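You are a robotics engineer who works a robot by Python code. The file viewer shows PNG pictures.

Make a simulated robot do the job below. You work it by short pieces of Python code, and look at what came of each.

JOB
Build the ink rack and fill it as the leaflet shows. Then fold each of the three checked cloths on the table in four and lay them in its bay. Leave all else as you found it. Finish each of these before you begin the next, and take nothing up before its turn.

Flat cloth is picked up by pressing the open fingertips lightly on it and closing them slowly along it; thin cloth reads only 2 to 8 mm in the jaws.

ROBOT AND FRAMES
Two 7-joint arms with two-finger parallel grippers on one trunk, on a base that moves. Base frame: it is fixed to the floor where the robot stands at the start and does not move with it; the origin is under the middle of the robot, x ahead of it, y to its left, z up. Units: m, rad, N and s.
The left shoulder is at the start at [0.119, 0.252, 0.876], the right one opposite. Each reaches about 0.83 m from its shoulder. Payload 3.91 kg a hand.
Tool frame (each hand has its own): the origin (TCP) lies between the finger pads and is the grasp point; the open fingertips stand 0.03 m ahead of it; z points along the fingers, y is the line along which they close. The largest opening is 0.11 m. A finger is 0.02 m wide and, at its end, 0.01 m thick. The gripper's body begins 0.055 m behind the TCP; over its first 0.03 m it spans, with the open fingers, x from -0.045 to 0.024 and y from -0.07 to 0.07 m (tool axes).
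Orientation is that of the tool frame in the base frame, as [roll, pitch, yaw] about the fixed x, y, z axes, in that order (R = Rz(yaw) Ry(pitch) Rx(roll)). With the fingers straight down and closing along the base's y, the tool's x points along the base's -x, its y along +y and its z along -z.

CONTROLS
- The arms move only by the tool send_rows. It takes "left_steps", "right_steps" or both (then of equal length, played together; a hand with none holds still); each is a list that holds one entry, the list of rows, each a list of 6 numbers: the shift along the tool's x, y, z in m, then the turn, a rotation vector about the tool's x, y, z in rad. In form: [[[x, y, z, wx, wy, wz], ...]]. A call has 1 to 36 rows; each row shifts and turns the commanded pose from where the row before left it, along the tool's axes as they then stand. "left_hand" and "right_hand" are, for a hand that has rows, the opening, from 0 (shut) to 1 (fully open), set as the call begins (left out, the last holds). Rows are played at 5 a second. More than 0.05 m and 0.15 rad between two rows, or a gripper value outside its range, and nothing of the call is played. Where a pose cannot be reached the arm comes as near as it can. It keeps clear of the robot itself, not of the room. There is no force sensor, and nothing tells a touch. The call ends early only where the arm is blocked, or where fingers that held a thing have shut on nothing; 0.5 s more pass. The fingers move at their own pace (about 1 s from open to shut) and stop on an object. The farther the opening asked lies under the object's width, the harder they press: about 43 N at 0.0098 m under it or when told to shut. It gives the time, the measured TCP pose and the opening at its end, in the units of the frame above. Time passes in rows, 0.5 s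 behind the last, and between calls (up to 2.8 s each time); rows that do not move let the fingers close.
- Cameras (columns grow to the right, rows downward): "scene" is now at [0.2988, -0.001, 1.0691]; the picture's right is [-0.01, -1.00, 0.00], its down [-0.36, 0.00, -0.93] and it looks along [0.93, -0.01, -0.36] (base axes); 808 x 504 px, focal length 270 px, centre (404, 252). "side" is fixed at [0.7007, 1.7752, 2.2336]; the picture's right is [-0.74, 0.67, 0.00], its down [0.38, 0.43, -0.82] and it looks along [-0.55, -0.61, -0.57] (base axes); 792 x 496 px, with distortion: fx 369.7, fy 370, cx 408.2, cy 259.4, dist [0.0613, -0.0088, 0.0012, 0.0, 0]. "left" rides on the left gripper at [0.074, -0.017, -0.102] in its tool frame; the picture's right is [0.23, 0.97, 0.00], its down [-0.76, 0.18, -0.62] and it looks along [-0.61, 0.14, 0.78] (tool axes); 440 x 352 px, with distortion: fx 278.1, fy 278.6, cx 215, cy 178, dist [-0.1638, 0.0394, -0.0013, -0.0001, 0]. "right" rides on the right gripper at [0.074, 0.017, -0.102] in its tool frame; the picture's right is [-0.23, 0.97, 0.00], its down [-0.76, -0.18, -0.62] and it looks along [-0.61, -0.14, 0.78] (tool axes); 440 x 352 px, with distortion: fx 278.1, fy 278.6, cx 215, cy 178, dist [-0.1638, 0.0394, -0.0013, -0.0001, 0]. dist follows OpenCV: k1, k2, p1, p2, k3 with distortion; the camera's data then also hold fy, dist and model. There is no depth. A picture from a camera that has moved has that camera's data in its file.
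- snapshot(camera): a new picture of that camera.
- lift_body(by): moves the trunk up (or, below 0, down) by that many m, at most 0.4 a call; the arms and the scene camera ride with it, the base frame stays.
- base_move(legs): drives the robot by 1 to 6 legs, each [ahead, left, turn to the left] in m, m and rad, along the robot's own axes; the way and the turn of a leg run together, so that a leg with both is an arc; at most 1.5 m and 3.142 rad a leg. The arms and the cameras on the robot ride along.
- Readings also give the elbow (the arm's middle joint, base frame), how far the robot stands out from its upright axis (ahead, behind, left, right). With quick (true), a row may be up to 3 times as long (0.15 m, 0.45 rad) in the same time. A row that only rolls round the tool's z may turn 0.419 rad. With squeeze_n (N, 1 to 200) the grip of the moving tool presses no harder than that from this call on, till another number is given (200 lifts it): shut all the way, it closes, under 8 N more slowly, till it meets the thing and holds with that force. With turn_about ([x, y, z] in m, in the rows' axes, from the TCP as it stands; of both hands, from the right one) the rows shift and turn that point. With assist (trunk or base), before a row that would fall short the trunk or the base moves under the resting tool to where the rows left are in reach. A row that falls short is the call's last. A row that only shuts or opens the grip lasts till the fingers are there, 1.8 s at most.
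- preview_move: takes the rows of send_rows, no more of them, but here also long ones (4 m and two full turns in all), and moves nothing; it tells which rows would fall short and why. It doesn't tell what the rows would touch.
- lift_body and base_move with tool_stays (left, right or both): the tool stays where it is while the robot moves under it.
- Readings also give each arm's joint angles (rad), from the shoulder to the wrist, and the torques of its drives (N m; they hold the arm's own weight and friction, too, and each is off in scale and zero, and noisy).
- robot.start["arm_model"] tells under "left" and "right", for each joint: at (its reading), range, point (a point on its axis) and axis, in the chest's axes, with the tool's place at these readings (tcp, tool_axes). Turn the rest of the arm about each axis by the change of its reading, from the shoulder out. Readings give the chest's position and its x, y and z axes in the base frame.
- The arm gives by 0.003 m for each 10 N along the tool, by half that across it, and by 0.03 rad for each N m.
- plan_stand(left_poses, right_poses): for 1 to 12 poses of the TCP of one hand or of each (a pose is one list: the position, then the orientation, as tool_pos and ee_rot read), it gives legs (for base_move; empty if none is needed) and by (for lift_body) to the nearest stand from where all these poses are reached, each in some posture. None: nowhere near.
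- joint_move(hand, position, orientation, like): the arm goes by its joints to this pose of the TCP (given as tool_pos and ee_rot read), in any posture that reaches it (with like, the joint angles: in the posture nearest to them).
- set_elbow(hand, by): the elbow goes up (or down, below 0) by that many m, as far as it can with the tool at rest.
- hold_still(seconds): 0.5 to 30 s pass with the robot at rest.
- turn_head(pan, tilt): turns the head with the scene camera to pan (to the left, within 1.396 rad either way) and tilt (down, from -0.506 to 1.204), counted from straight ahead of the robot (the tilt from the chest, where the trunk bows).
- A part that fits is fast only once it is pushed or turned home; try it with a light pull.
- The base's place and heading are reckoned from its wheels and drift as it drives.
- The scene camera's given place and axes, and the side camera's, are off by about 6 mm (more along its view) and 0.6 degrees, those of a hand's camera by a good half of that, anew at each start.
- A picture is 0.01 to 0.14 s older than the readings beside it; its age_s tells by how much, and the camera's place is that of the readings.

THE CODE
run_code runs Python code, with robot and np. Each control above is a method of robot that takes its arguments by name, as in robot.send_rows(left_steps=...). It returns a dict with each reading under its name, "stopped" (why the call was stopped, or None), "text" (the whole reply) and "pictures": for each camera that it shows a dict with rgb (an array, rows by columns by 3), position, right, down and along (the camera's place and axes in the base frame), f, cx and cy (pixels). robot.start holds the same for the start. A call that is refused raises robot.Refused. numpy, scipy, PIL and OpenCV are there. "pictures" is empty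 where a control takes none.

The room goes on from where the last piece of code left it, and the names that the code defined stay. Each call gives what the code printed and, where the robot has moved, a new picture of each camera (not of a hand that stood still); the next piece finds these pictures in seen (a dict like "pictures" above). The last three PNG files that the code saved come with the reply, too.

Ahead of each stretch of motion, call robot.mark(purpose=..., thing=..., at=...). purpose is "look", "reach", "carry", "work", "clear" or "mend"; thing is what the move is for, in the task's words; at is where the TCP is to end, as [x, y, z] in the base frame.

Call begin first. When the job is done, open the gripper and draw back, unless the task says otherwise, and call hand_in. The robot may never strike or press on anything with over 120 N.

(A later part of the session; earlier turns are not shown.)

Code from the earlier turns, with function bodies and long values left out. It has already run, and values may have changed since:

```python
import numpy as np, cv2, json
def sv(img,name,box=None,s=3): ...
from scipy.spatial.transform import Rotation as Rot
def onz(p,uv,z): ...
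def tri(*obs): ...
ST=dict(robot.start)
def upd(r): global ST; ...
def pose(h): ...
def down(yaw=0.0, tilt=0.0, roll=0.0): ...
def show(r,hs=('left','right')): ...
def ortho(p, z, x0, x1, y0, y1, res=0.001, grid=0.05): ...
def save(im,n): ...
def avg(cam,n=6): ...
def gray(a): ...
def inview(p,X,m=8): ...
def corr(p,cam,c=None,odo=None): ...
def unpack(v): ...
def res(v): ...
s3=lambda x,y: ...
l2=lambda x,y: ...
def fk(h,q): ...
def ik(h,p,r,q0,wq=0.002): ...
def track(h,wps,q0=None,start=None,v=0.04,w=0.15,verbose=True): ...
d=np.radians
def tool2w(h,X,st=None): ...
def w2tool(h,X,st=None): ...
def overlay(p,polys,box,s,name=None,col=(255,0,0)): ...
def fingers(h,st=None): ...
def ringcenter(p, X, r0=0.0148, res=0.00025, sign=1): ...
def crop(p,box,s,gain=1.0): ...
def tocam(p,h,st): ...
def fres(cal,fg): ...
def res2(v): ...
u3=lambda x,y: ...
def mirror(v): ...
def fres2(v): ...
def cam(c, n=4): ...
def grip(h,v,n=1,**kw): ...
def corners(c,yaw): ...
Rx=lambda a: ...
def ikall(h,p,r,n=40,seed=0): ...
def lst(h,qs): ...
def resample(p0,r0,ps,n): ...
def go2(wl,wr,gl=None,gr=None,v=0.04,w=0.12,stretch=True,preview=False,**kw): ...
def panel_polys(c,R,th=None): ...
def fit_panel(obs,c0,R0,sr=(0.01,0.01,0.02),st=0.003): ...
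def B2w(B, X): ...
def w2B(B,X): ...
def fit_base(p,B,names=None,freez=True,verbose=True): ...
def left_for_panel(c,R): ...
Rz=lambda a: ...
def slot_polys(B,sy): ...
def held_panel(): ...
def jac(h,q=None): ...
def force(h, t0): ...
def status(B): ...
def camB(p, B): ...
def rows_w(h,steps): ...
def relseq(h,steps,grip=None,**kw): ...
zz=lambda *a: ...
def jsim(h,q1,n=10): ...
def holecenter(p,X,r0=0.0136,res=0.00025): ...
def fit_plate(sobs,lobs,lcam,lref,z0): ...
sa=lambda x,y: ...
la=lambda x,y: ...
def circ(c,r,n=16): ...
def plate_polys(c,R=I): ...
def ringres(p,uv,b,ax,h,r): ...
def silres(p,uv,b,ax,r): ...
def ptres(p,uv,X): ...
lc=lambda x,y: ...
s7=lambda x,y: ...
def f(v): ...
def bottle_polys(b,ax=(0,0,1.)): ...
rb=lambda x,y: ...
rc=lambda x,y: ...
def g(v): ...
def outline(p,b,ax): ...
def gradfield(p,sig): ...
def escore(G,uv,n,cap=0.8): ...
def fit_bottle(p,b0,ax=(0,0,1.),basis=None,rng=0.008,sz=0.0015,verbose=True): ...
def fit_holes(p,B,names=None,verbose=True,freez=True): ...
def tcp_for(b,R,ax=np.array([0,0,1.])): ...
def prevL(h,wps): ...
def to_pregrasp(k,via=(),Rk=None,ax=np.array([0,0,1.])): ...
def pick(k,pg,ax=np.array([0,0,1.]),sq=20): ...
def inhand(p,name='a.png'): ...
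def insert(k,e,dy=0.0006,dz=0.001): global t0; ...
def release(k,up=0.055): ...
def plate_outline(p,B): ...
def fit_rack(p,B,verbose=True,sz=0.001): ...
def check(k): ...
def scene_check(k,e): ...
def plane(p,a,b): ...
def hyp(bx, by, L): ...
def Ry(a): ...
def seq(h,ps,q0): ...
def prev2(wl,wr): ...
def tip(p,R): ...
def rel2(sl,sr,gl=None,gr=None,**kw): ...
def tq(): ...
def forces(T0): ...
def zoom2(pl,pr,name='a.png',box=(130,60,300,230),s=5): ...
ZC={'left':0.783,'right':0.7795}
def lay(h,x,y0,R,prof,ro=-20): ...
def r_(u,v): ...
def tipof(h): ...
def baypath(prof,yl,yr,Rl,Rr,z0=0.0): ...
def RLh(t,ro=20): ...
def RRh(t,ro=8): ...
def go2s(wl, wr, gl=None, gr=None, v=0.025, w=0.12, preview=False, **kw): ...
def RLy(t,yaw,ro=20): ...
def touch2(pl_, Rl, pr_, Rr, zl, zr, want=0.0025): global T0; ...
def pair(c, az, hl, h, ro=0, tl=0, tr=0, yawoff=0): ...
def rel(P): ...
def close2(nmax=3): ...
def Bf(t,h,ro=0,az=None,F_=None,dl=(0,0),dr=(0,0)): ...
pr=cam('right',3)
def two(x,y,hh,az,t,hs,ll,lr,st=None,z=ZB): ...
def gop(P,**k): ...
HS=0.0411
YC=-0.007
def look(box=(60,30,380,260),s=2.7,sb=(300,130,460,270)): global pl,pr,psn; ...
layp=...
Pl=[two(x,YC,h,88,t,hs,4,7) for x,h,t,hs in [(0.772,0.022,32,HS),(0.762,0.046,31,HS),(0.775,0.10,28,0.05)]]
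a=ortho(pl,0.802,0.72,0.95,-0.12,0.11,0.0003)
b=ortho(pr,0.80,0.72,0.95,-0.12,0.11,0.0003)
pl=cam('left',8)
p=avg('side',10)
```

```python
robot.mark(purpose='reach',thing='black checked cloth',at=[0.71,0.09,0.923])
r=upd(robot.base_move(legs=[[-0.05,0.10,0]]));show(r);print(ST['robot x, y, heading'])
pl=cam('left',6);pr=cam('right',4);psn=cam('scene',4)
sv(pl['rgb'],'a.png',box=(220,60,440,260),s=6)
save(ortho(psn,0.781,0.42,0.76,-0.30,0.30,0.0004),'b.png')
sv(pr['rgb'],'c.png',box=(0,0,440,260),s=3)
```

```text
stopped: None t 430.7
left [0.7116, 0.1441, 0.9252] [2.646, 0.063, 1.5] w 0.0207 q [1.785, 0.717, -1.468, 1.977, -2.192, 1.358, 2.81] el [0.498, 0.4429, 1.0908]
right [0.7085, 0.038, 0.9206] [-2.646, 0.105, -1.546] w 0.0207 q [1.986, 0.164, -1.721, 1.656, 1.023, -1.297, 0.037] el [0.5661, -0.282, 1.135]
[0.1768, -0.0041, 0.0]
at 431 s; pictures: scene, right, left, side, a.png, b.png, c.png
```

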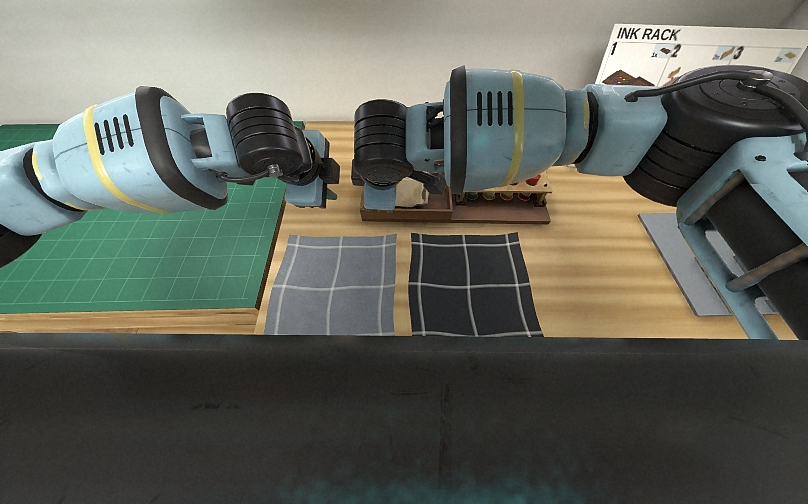

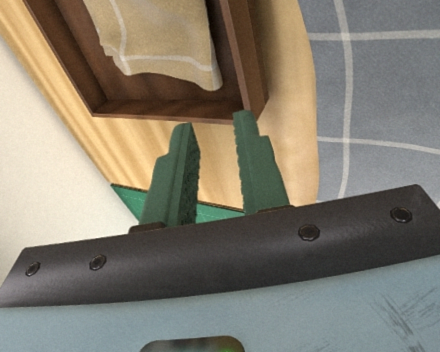

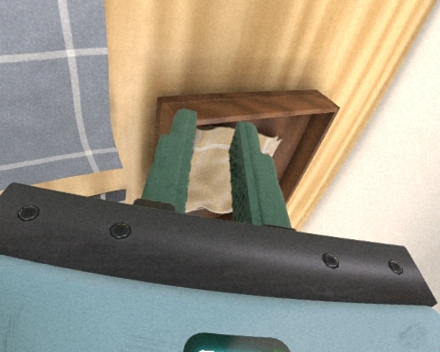

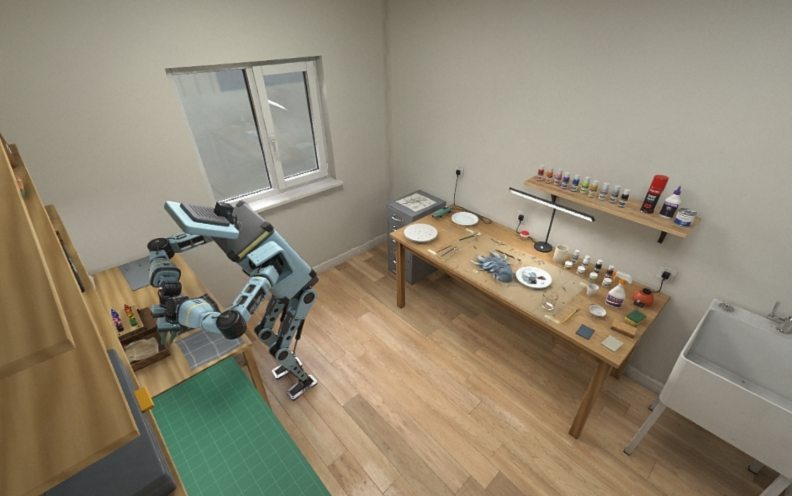

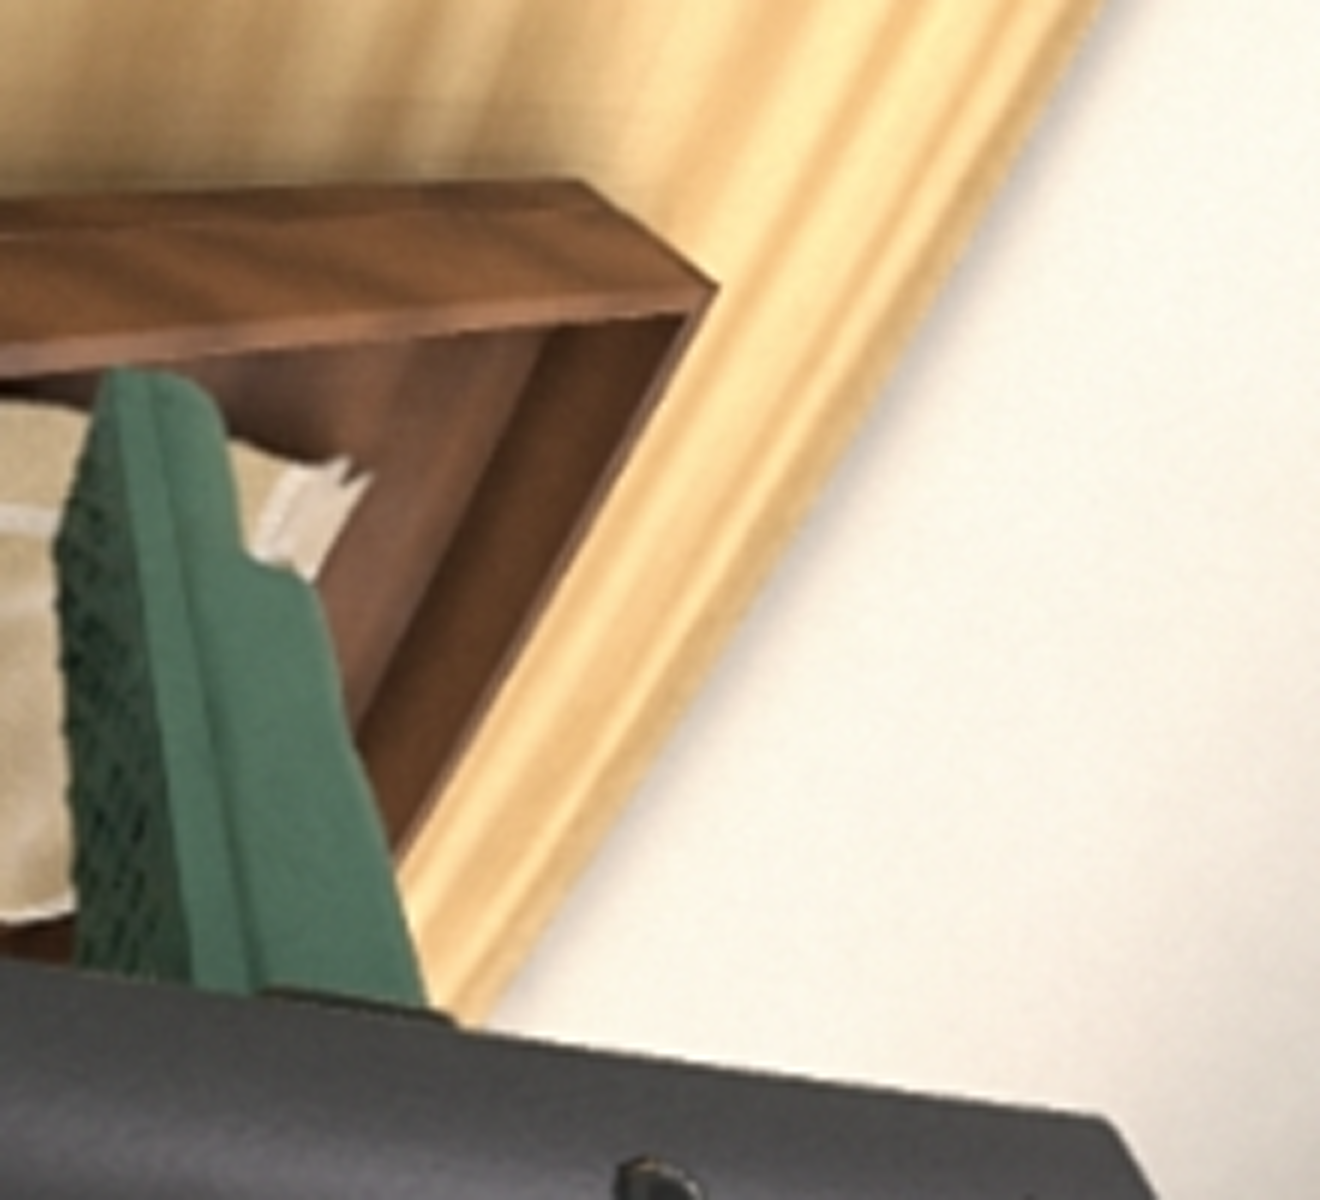

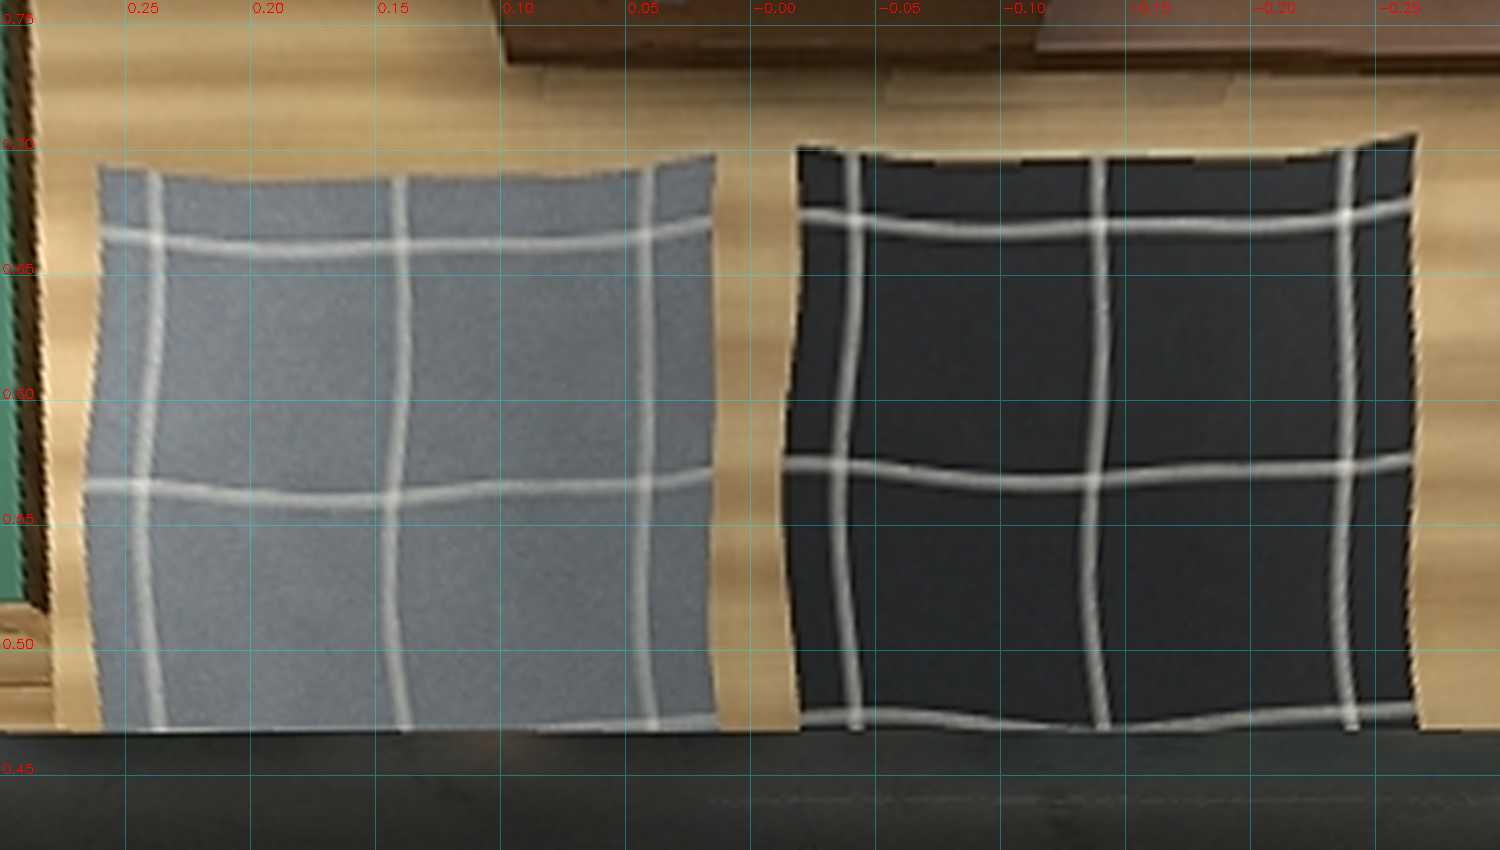

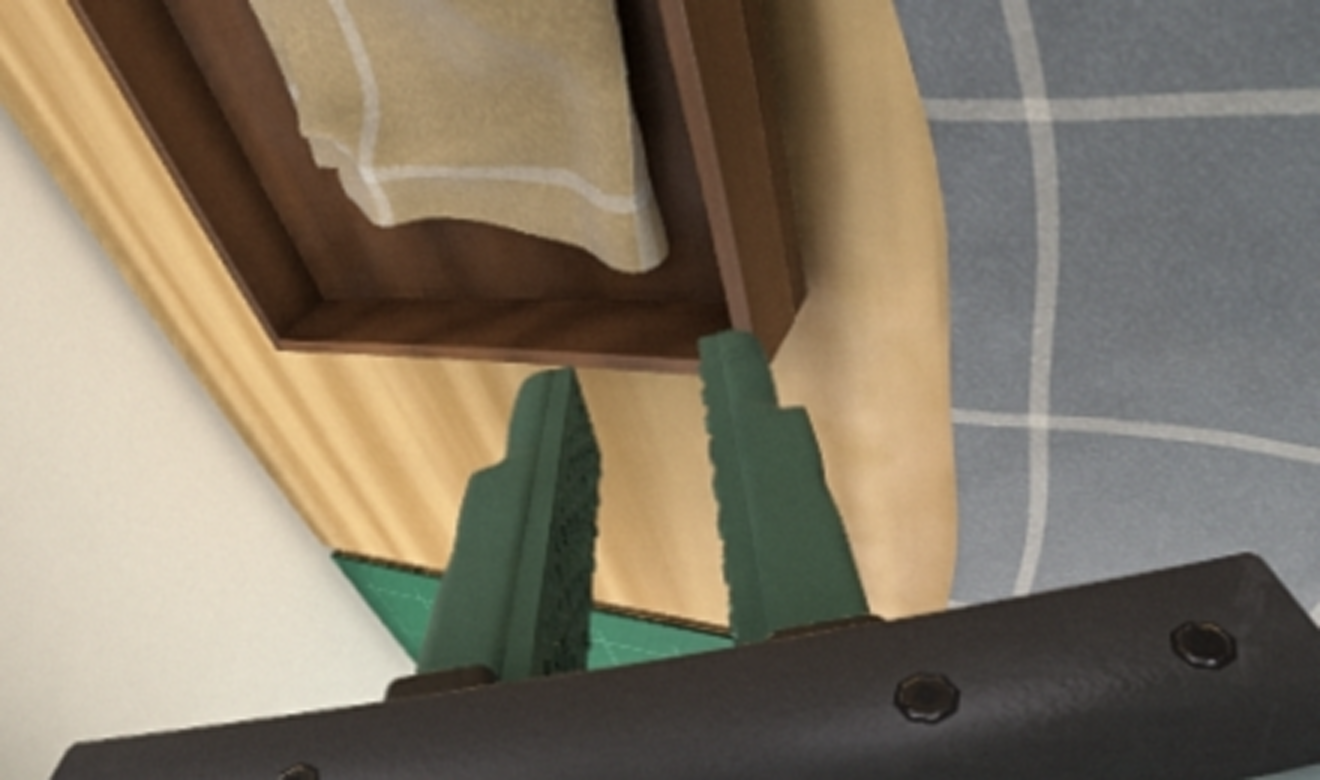

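```python
sv(pl['rgb'],'a.png',box=(185,110,295,190),s=13);sv(pr['rgb'],'b.png',box=(85,20,235,105),s=10)
print(tri((pl,(268.3,137.3)),(pr,(129.3,75))))
print(tri((pl,(282.3,138.7)),(pr,(106,55.3))))
print(tri((pl,(278,136.3)),(pr,(115,60))))
```

```text
(array([0.8682, 0.0474, 0.8065]), [0.0011055317119073194, 0.0011055317119071115])
(array([0.9083, 0.0292, 0.7923]), [8.571013456706087e-05, 8.571013456710998e-05])
(array([0.8971, 0.0356, 0.7931]), [0.00028389317586862003, 0.0002838931758686016])
at 431 s; pictures: a.png, b.png
```

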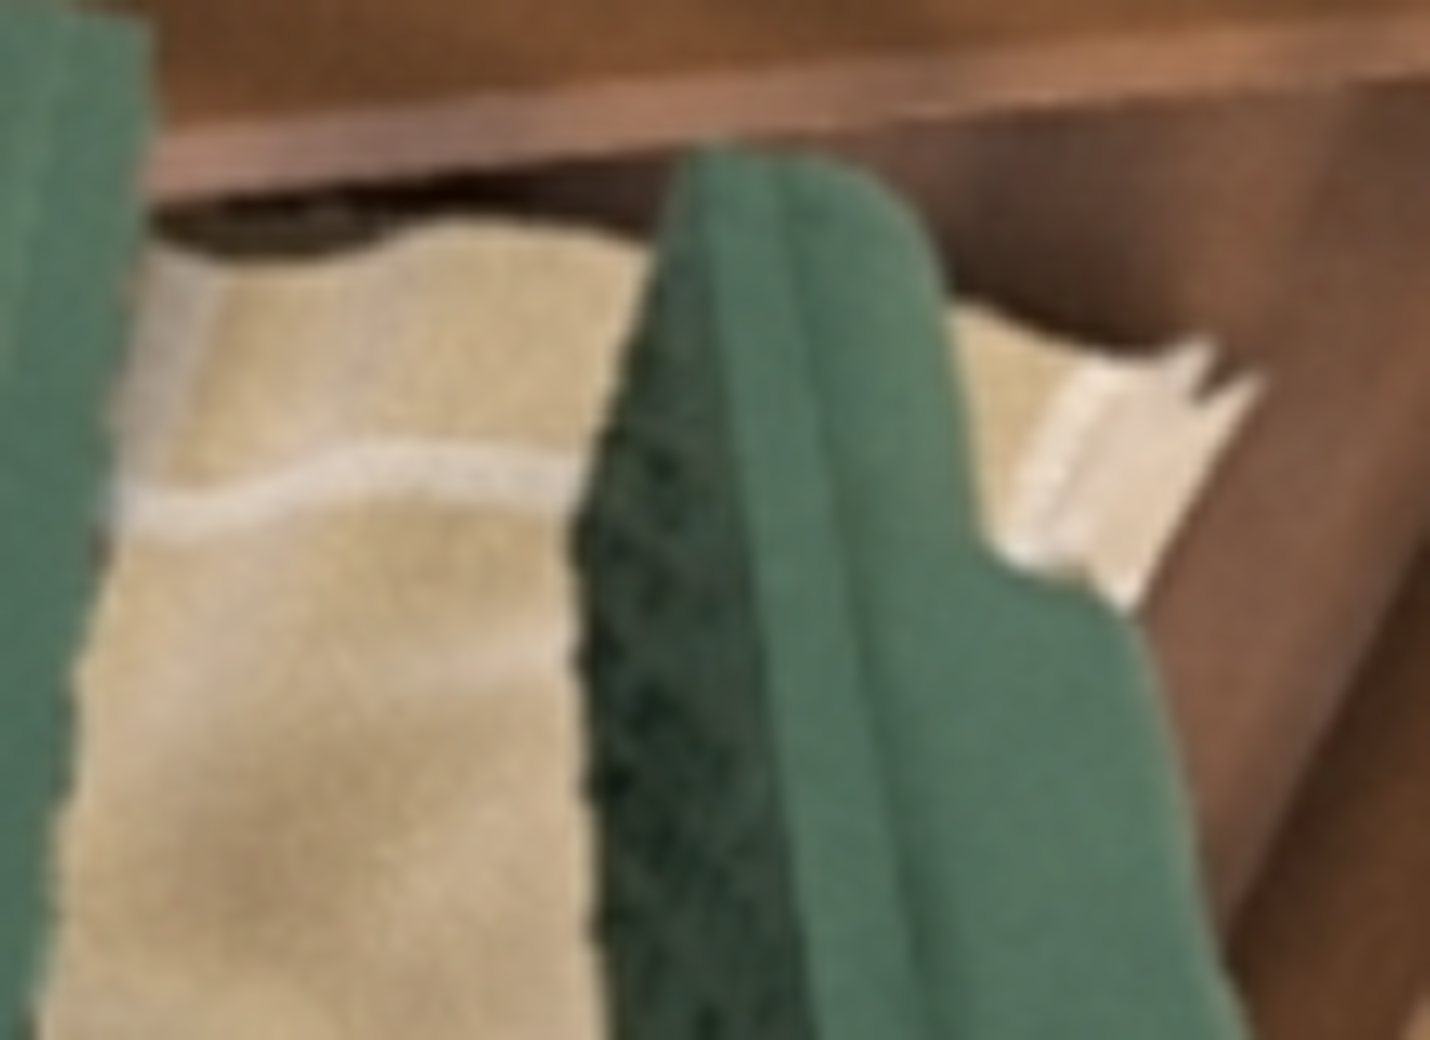

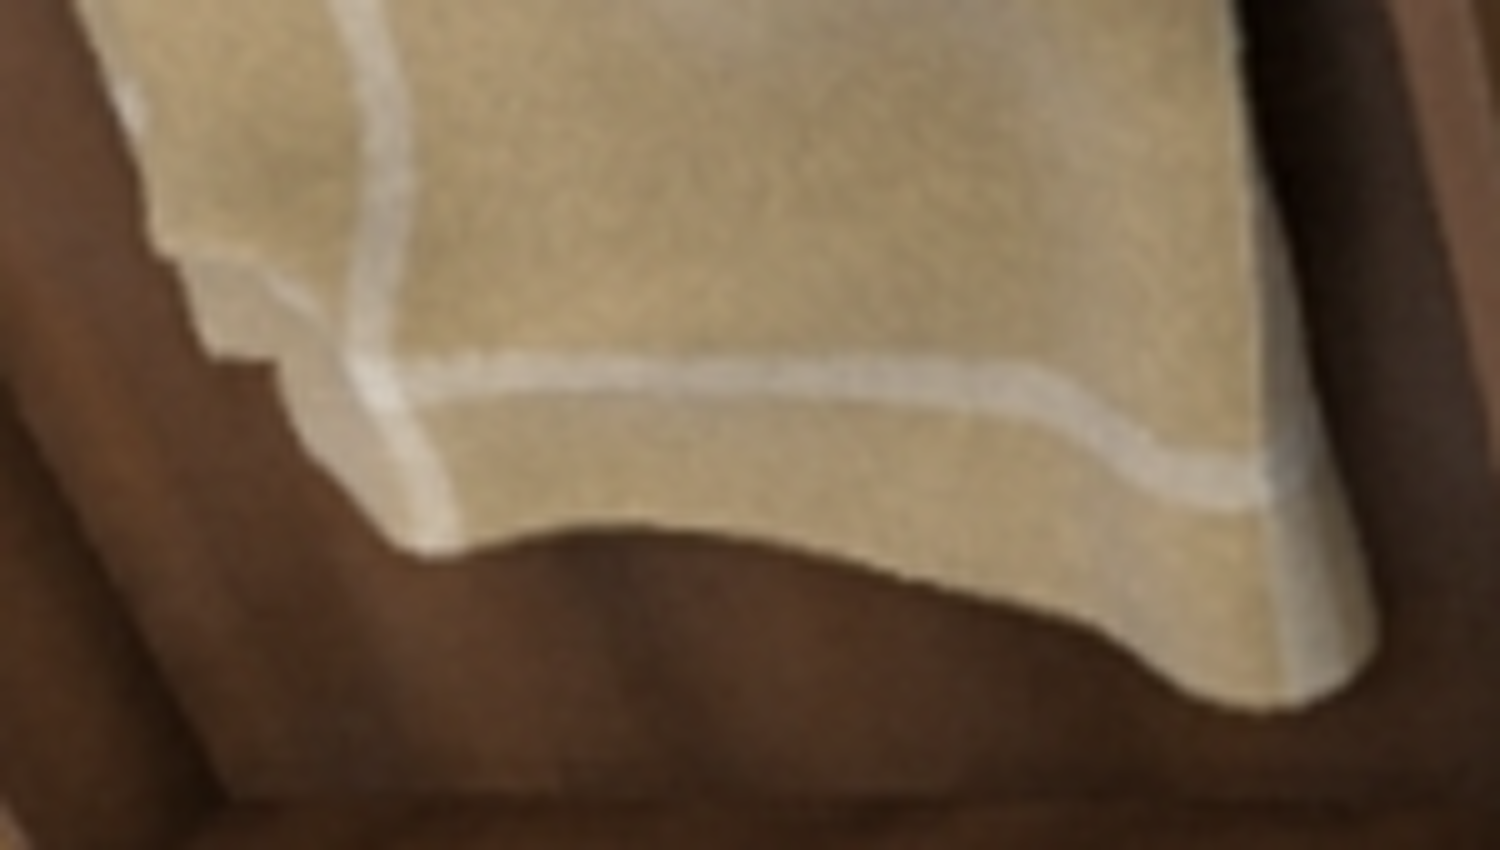

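```python
print(tri((pl,(195,149.2)),(pr,(212.5,68))))
print(tri((pl,(199.6,130.2)),(pr,(217,90))))
for uv in [(209,10),(208,0),(210,35)]:
    print(uv,[onz(pr,uv,z).round(3) for z in (0.80,0.81,0.82,0.83)])
sv(psn['rgb'],'a.png',box=(370,160,470,230),s=12)
sv(pl['rgb'],'b.png',box=(150,100,300,225),s=8)
```

```text
(array([0.7712, 0.0461, 0.805 ]), [0.0002105658782706597, 0.00021056587827070924])
(array([0.774 , 0.0683, 0.8028]), [0.0003982869586861424, 0.00039828695868646206])
(209, 10) [array([0.764, 0.001, 0.8  ]), array([ 0.758, -0.001,  0.81 ]), array([ 0.752, -0.004,  0.82 ]), array([ 0.746, -0.006,  0.83 ])]
(208, 0) [array([ 0.763, -0.006,  0.8  ]), array([ 0.757, -0.008,  0.81 ]), array([ 0.751, -0.01 ,  0.82 ]), array([ 0.745, -0.012,  0.83 ])]
(210, 35) [array([0.769, 0.02 , 0.8  ]), array([0.762, 0.017, 0.81 ]), array([0.756, 0.013, 0.82 ]), array([0.75, 0.01, 0.83])]
at 431 s; pictures: a.png, b.png
```

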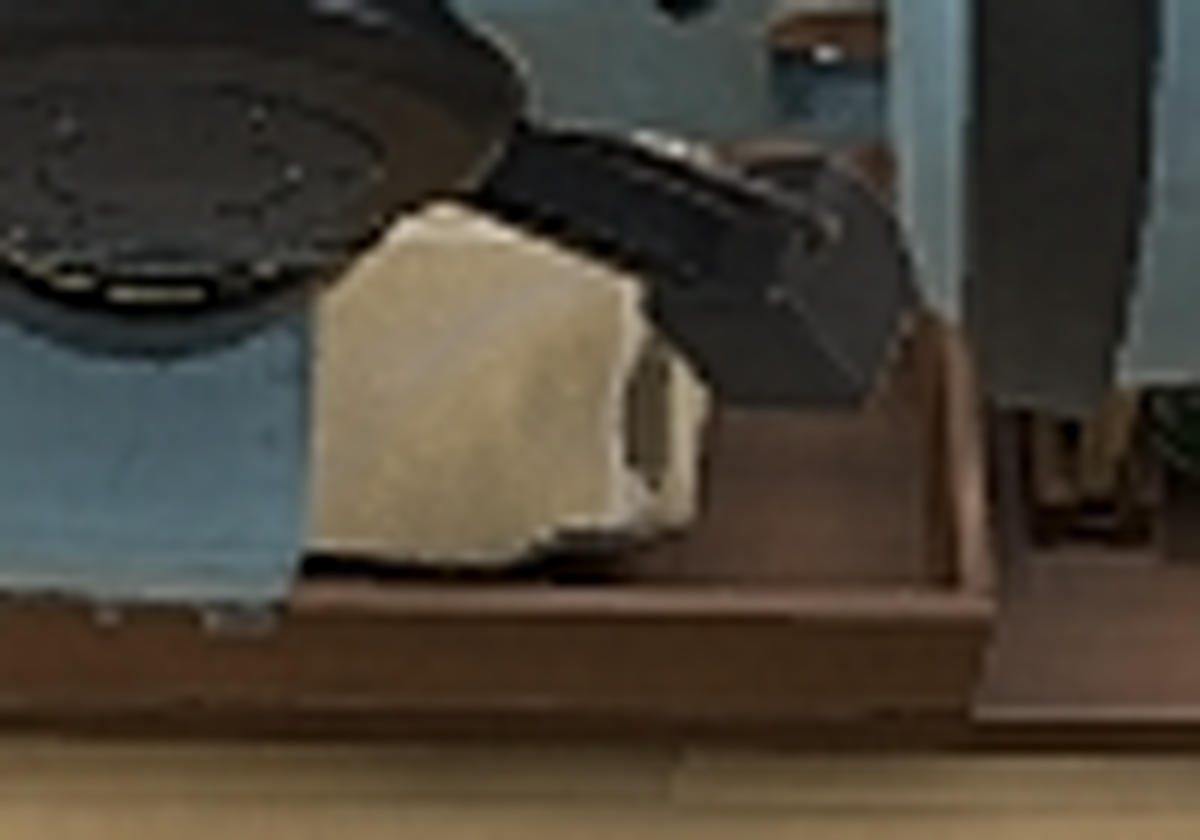

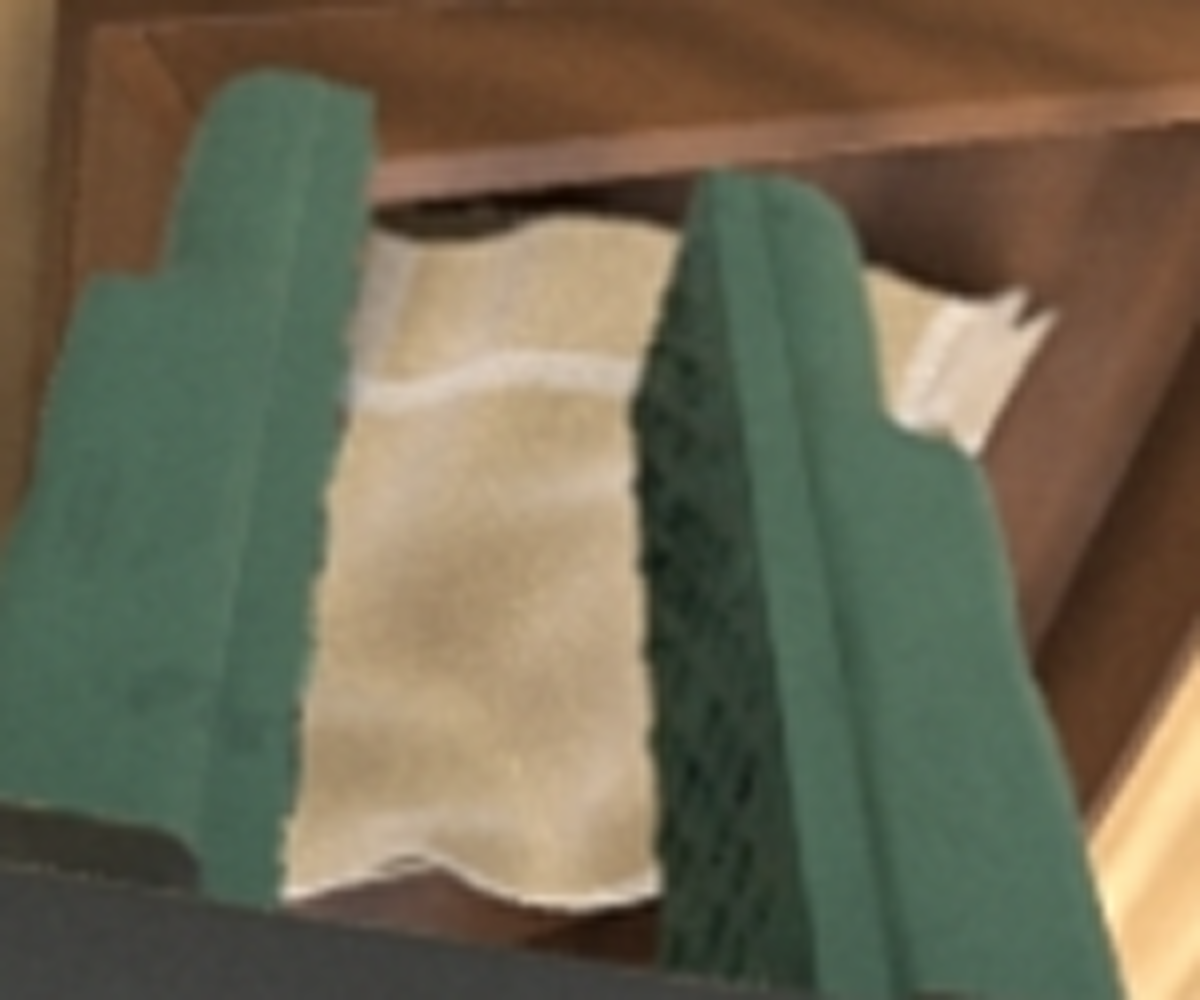

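```python
from scipy.spatial.transform import Slerp
def sl(R0,R1,s): return R0*Rot.from_rotvec((R0.inv()*R1).as_rotvec()*s)
R180=down(d(180),0);Rl0,Rr0=pose('left')[1],pose('right')[1]
P=[]
for s,pr_,sep,h in [(0.15,(0.70,-0.005),0.137,0.112),(0.42,(0.685,-0.06),0.178,0.10),(0.74,(0.674,-0.115),0.196,0.08)]:
    az=88+92*s;q=np.array(pr_)+sep*np.array([np.cos(d(az)),np.sin(d(az))])
    P.append((tip([*q,ZC['left']+h],sl(Rl0,R180,s)),tip([*pr_,ZC['right']+h],sl(Rr0,R180,s))))
P.append((tip([0.474,-0.142,ZC['left']+0.045],R180),tip([0.668,-0.146,ZC['right']+0.045],R180)))
print(np.degrees((Rl0.inv()*R180).as_rotvec()),np.degrees((Rr0.inv()*R180).as_rotvec()))
r=gop(P,v=0.032,w=0.14,preview=True)
```

```text
[ 25.5126 -18.4492  84.8972] [-27.0789 -17.2883 -88.0033]
15 every row is in reach
at 431 s; pictures: scene, side
```

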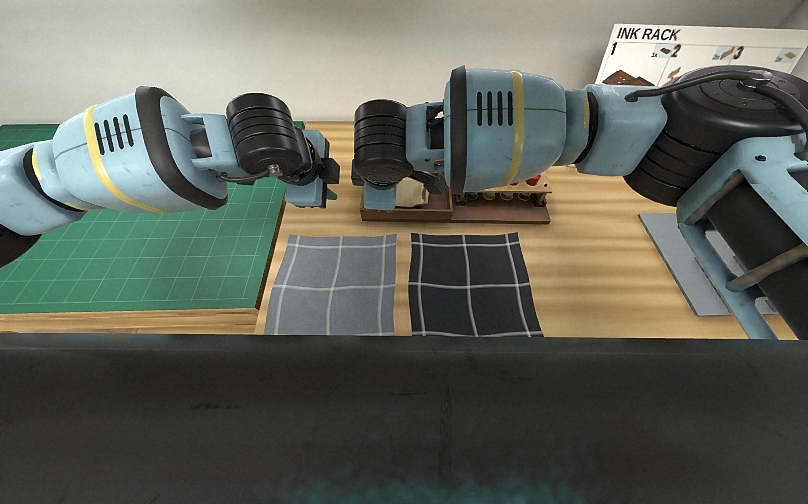

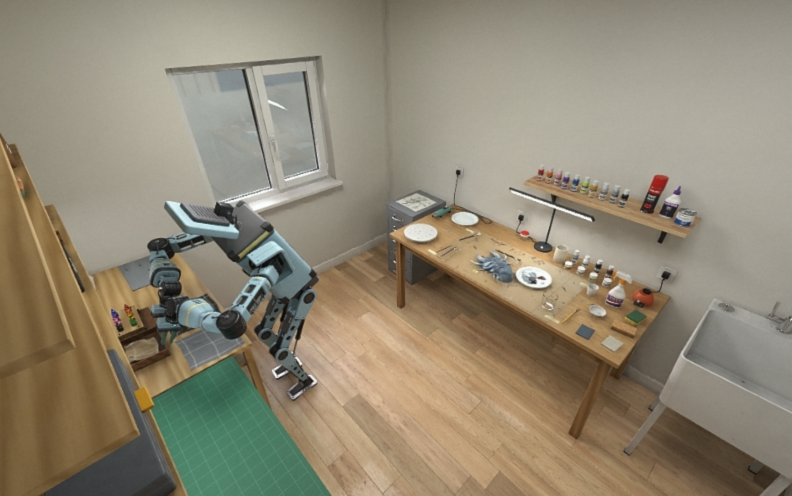

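```python
robot.mark(purpose='reach',thing='black checked cloth',at=[0.57,-0.144,0.856])
r=gop(P,gl=0.046/0.11,gr=0.046/0.11,v=0.032,w=0.14)
pl=cam('left',3);pr=cam('right',3);psn=cam('scene',4)
a=ortho(pl,0.781,0.42,0.74,-0.29,0.01,0.0004);b=ortho(pr,0.781,0.42,0.74,-0.29,0.01,0.0004)
save(np.hstack([a,b]),'a.png')
sv(psn['rgb'],'b.png',box=(350,130,480,235),s=9)
```

```text
stopped: None t 434.2
left [0.4741, -0.1422, 0.8583] [-3.141, 0.0, -0.002] w 0.0456 q [1.785, -0.183, -1.696, 1.696, -1.808, 1.52, 1.901] el [0.5458, 0.1568, 1.0709]
right [0.6679, -0.1459, 0.8548] [-3.138, 0.002, 0.001] w 0.0459 q [2.021, 0.55, -1.887, 1.733, 1.524, -1.257, -1.955] el [0.532, -0.4069, 1.1399]
at 434 s; pictures: scene, right, left, side, a.png, b.png
```

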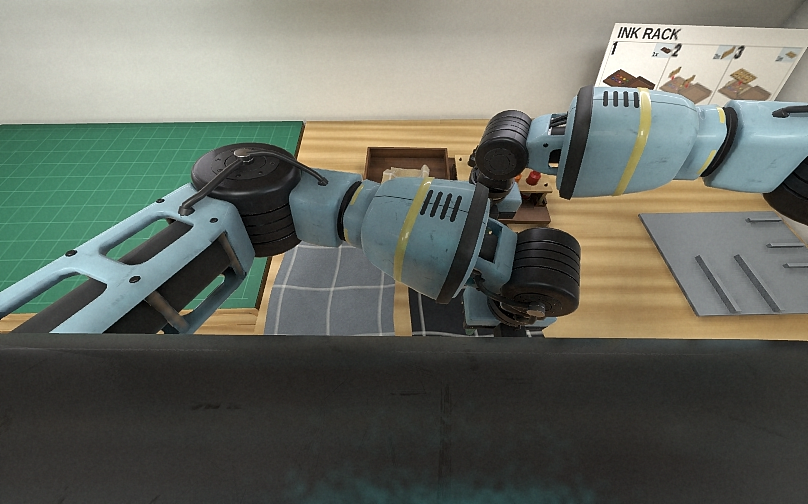

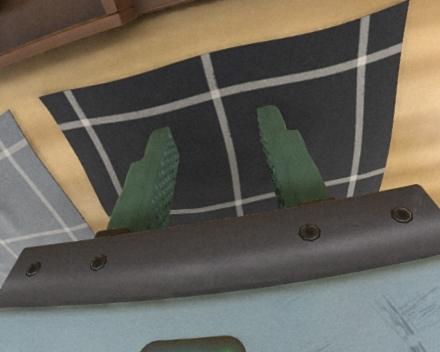

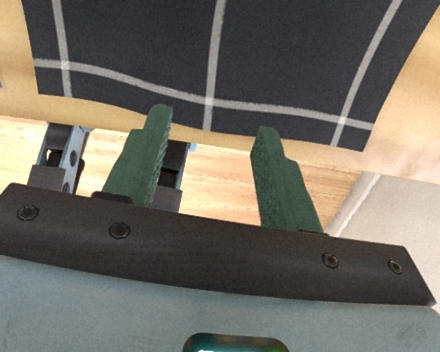

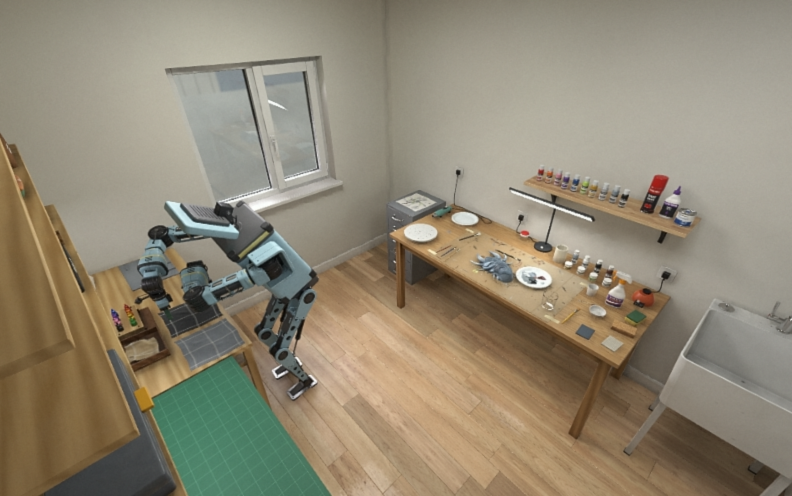

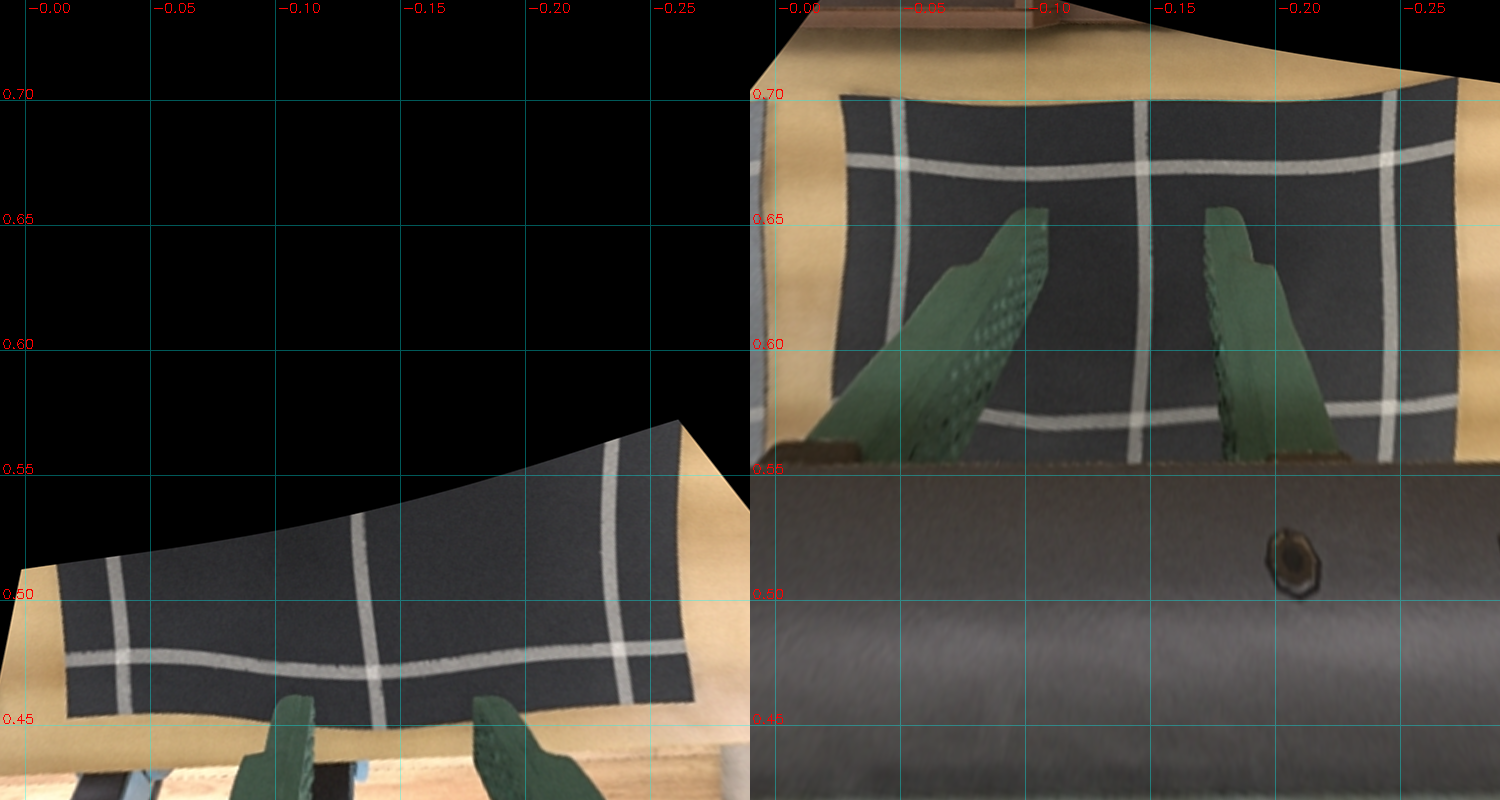

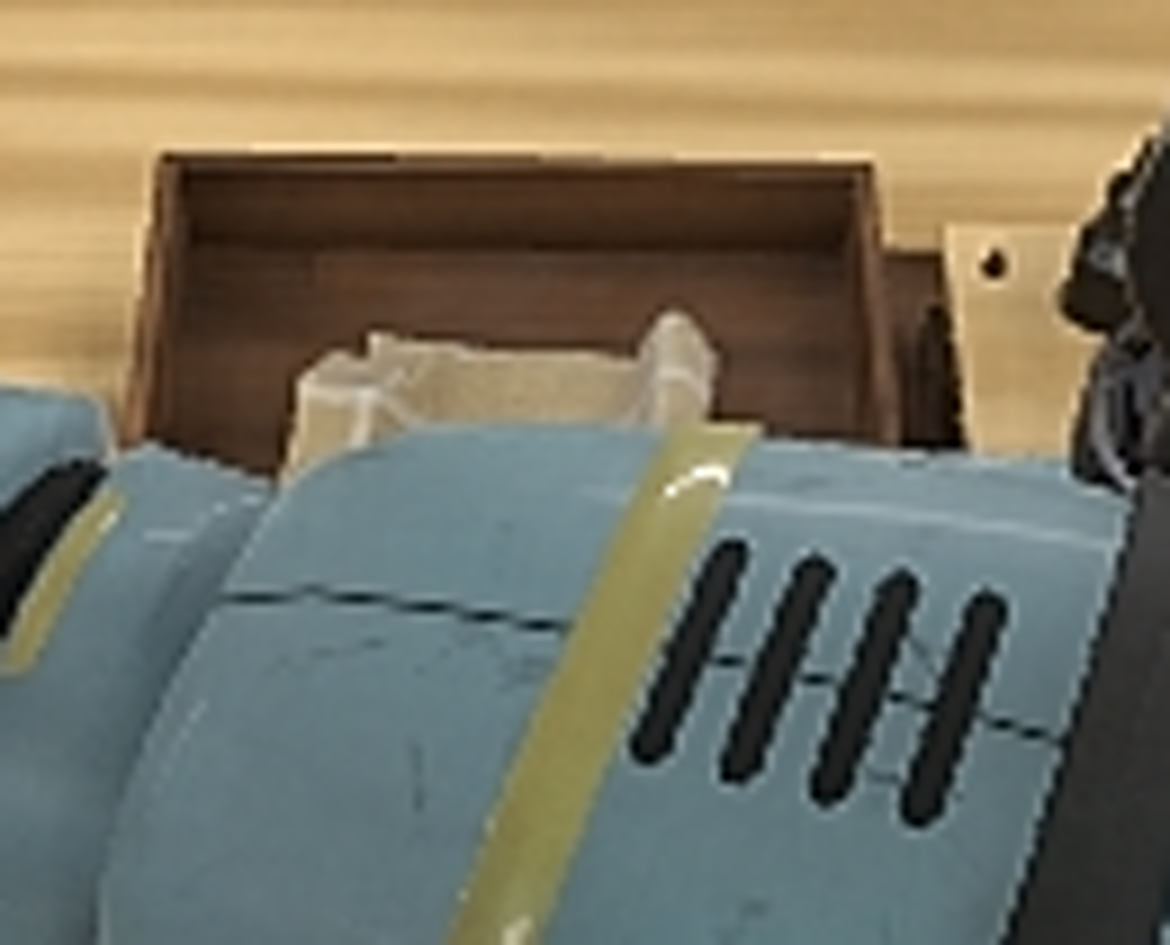

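```python
robot.mark(purpose='reach',thing='black checked cloth',at=[0.572,-0.148,0.811])
pL=np.array([0.472,-0.1435]);pR=np.array([0.672,-0.1515])
lag=touch2(pL,R180,pR,R180,ZC['left'],ZC['right'])
pl=cam('left',2);pr=cam('right',2)
zoom2(pl,pr,'a.png',box=(60,20,380,230),s=2.7)
```

```text
stopped: None t 435.5
left [0.4717, -0.1436, 0.8164] [-3.141, 0.0, -0.002] w 0.0456 q [1.717, -0.192, -1.772, 1.646, -1.876, 1.457, 1.885] el [0.5391, 0.154, 1.05]
right [0.6725, -0.1518, 0.8135] [3.14, -0.004, 0.002] w 0.0459 q [1.955, 0.529, -1.932, 1.669, 1.471, -1.189, -1.974] el [0.5331, -0.401, 1.121]
stopped: None t 436.3
left [0.472, -0.1439, 0.8118] [-3.141, -0.002, -0.002] w 0.0456 q [1.71, -0.194, -1.778, 1.637, -1.883, 1.45, 1.88] el [0.5381, 0.1542, 1.0481]
right [0.6724, -0.1516, 0.8097] [3.136, -0.005, 0.002] w 0.0459 q [1.946, 0.524, -1.934, 1.662, 1.463, -1.185, -1.972] el [0.5341, -0.399, 1.1188]
left F [ 0.8 -2.1 -5.4  0.3  0.3  0. ]
right F [ 3.   3.5 -8.7 -0.4  0.3 -0. ]
{'left': 0.0019, 'right': 0.0027} [ 0.4721 -0.1439  0.7818] [ 0.6726 -0.1518  0.7797]
at 436 s; pictures: scene, right, left, side, a.png
```

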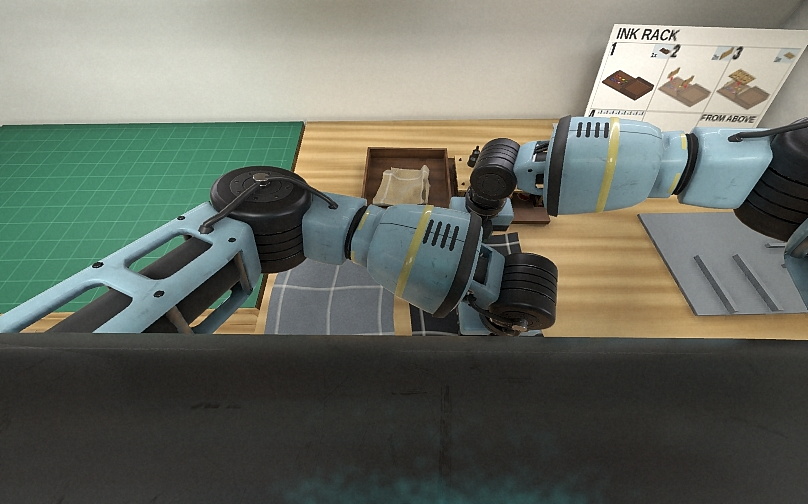

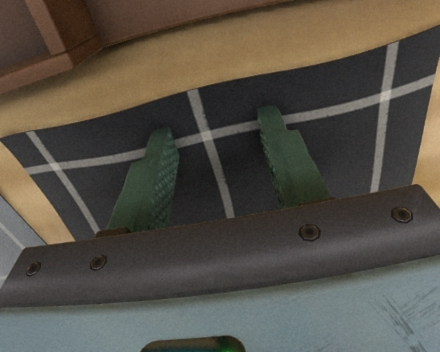

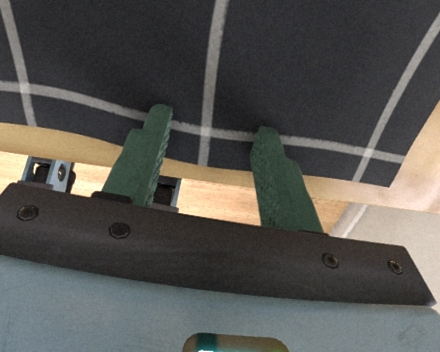

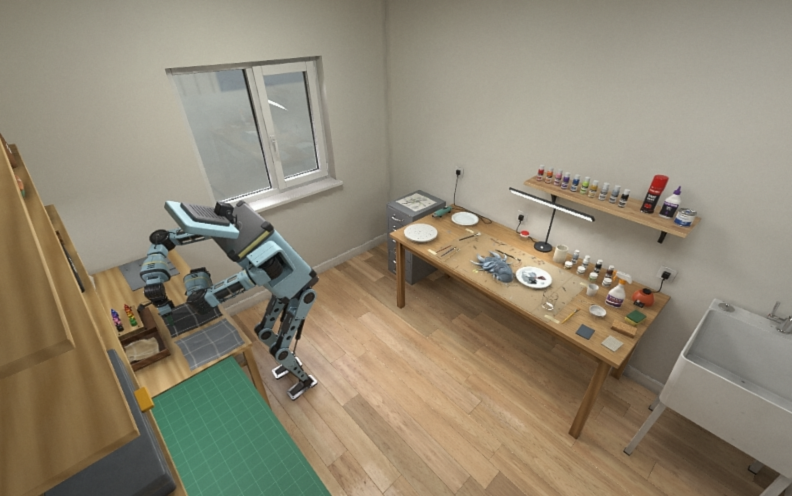

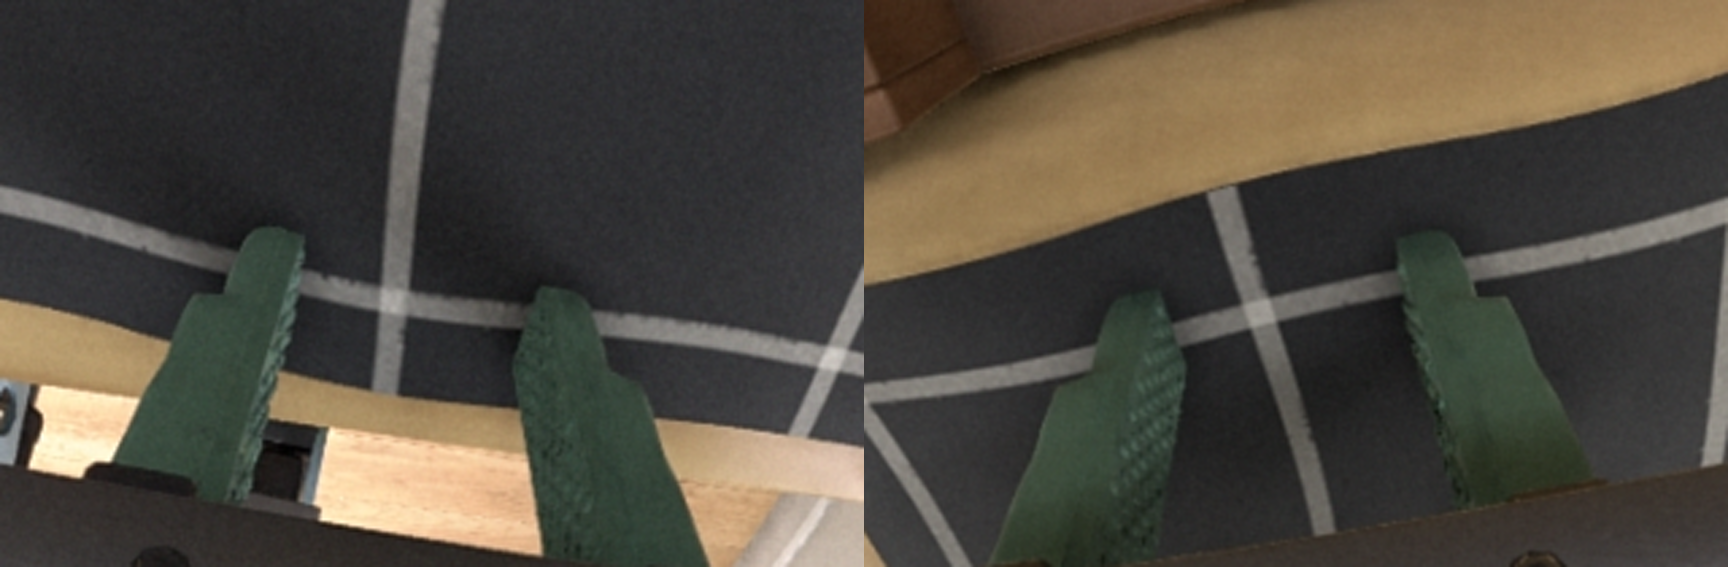

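```python
robot.mark(purpose='work',thing='black checked cloth',at=[0.572,-0.148,0.811])
r=rel2([[0,0,0]]*8,[[0,0,0]]*8,0,0,squeeze_n=7)
pl=cam('left',2);pr=cam('right',2)
zoom2(pl,pr,'a.png',box=(0,0,440,230),s=2)
```

```text
stopped: None t 440.9
left [0.4715, -0.1433, 0.8119] [3.138, 0.0, -0.002] w 0.0025 q [1.709, -0.188, -1.777, 1.642, -1.883, 1.449, 1.881] el [0.5381, 0.1551, 1.047]
right [0.6725, -0.1511, 0.8096] [3.135, -0.009, 0.003] w 0.0101 q [1.946, 0.524, -1.932, 1.665, 1.456, -1.185, -1.97] el [0.5341, -0.399, 1.1188]
at 441 s; pictures: scene, right, left, side, a.png
```

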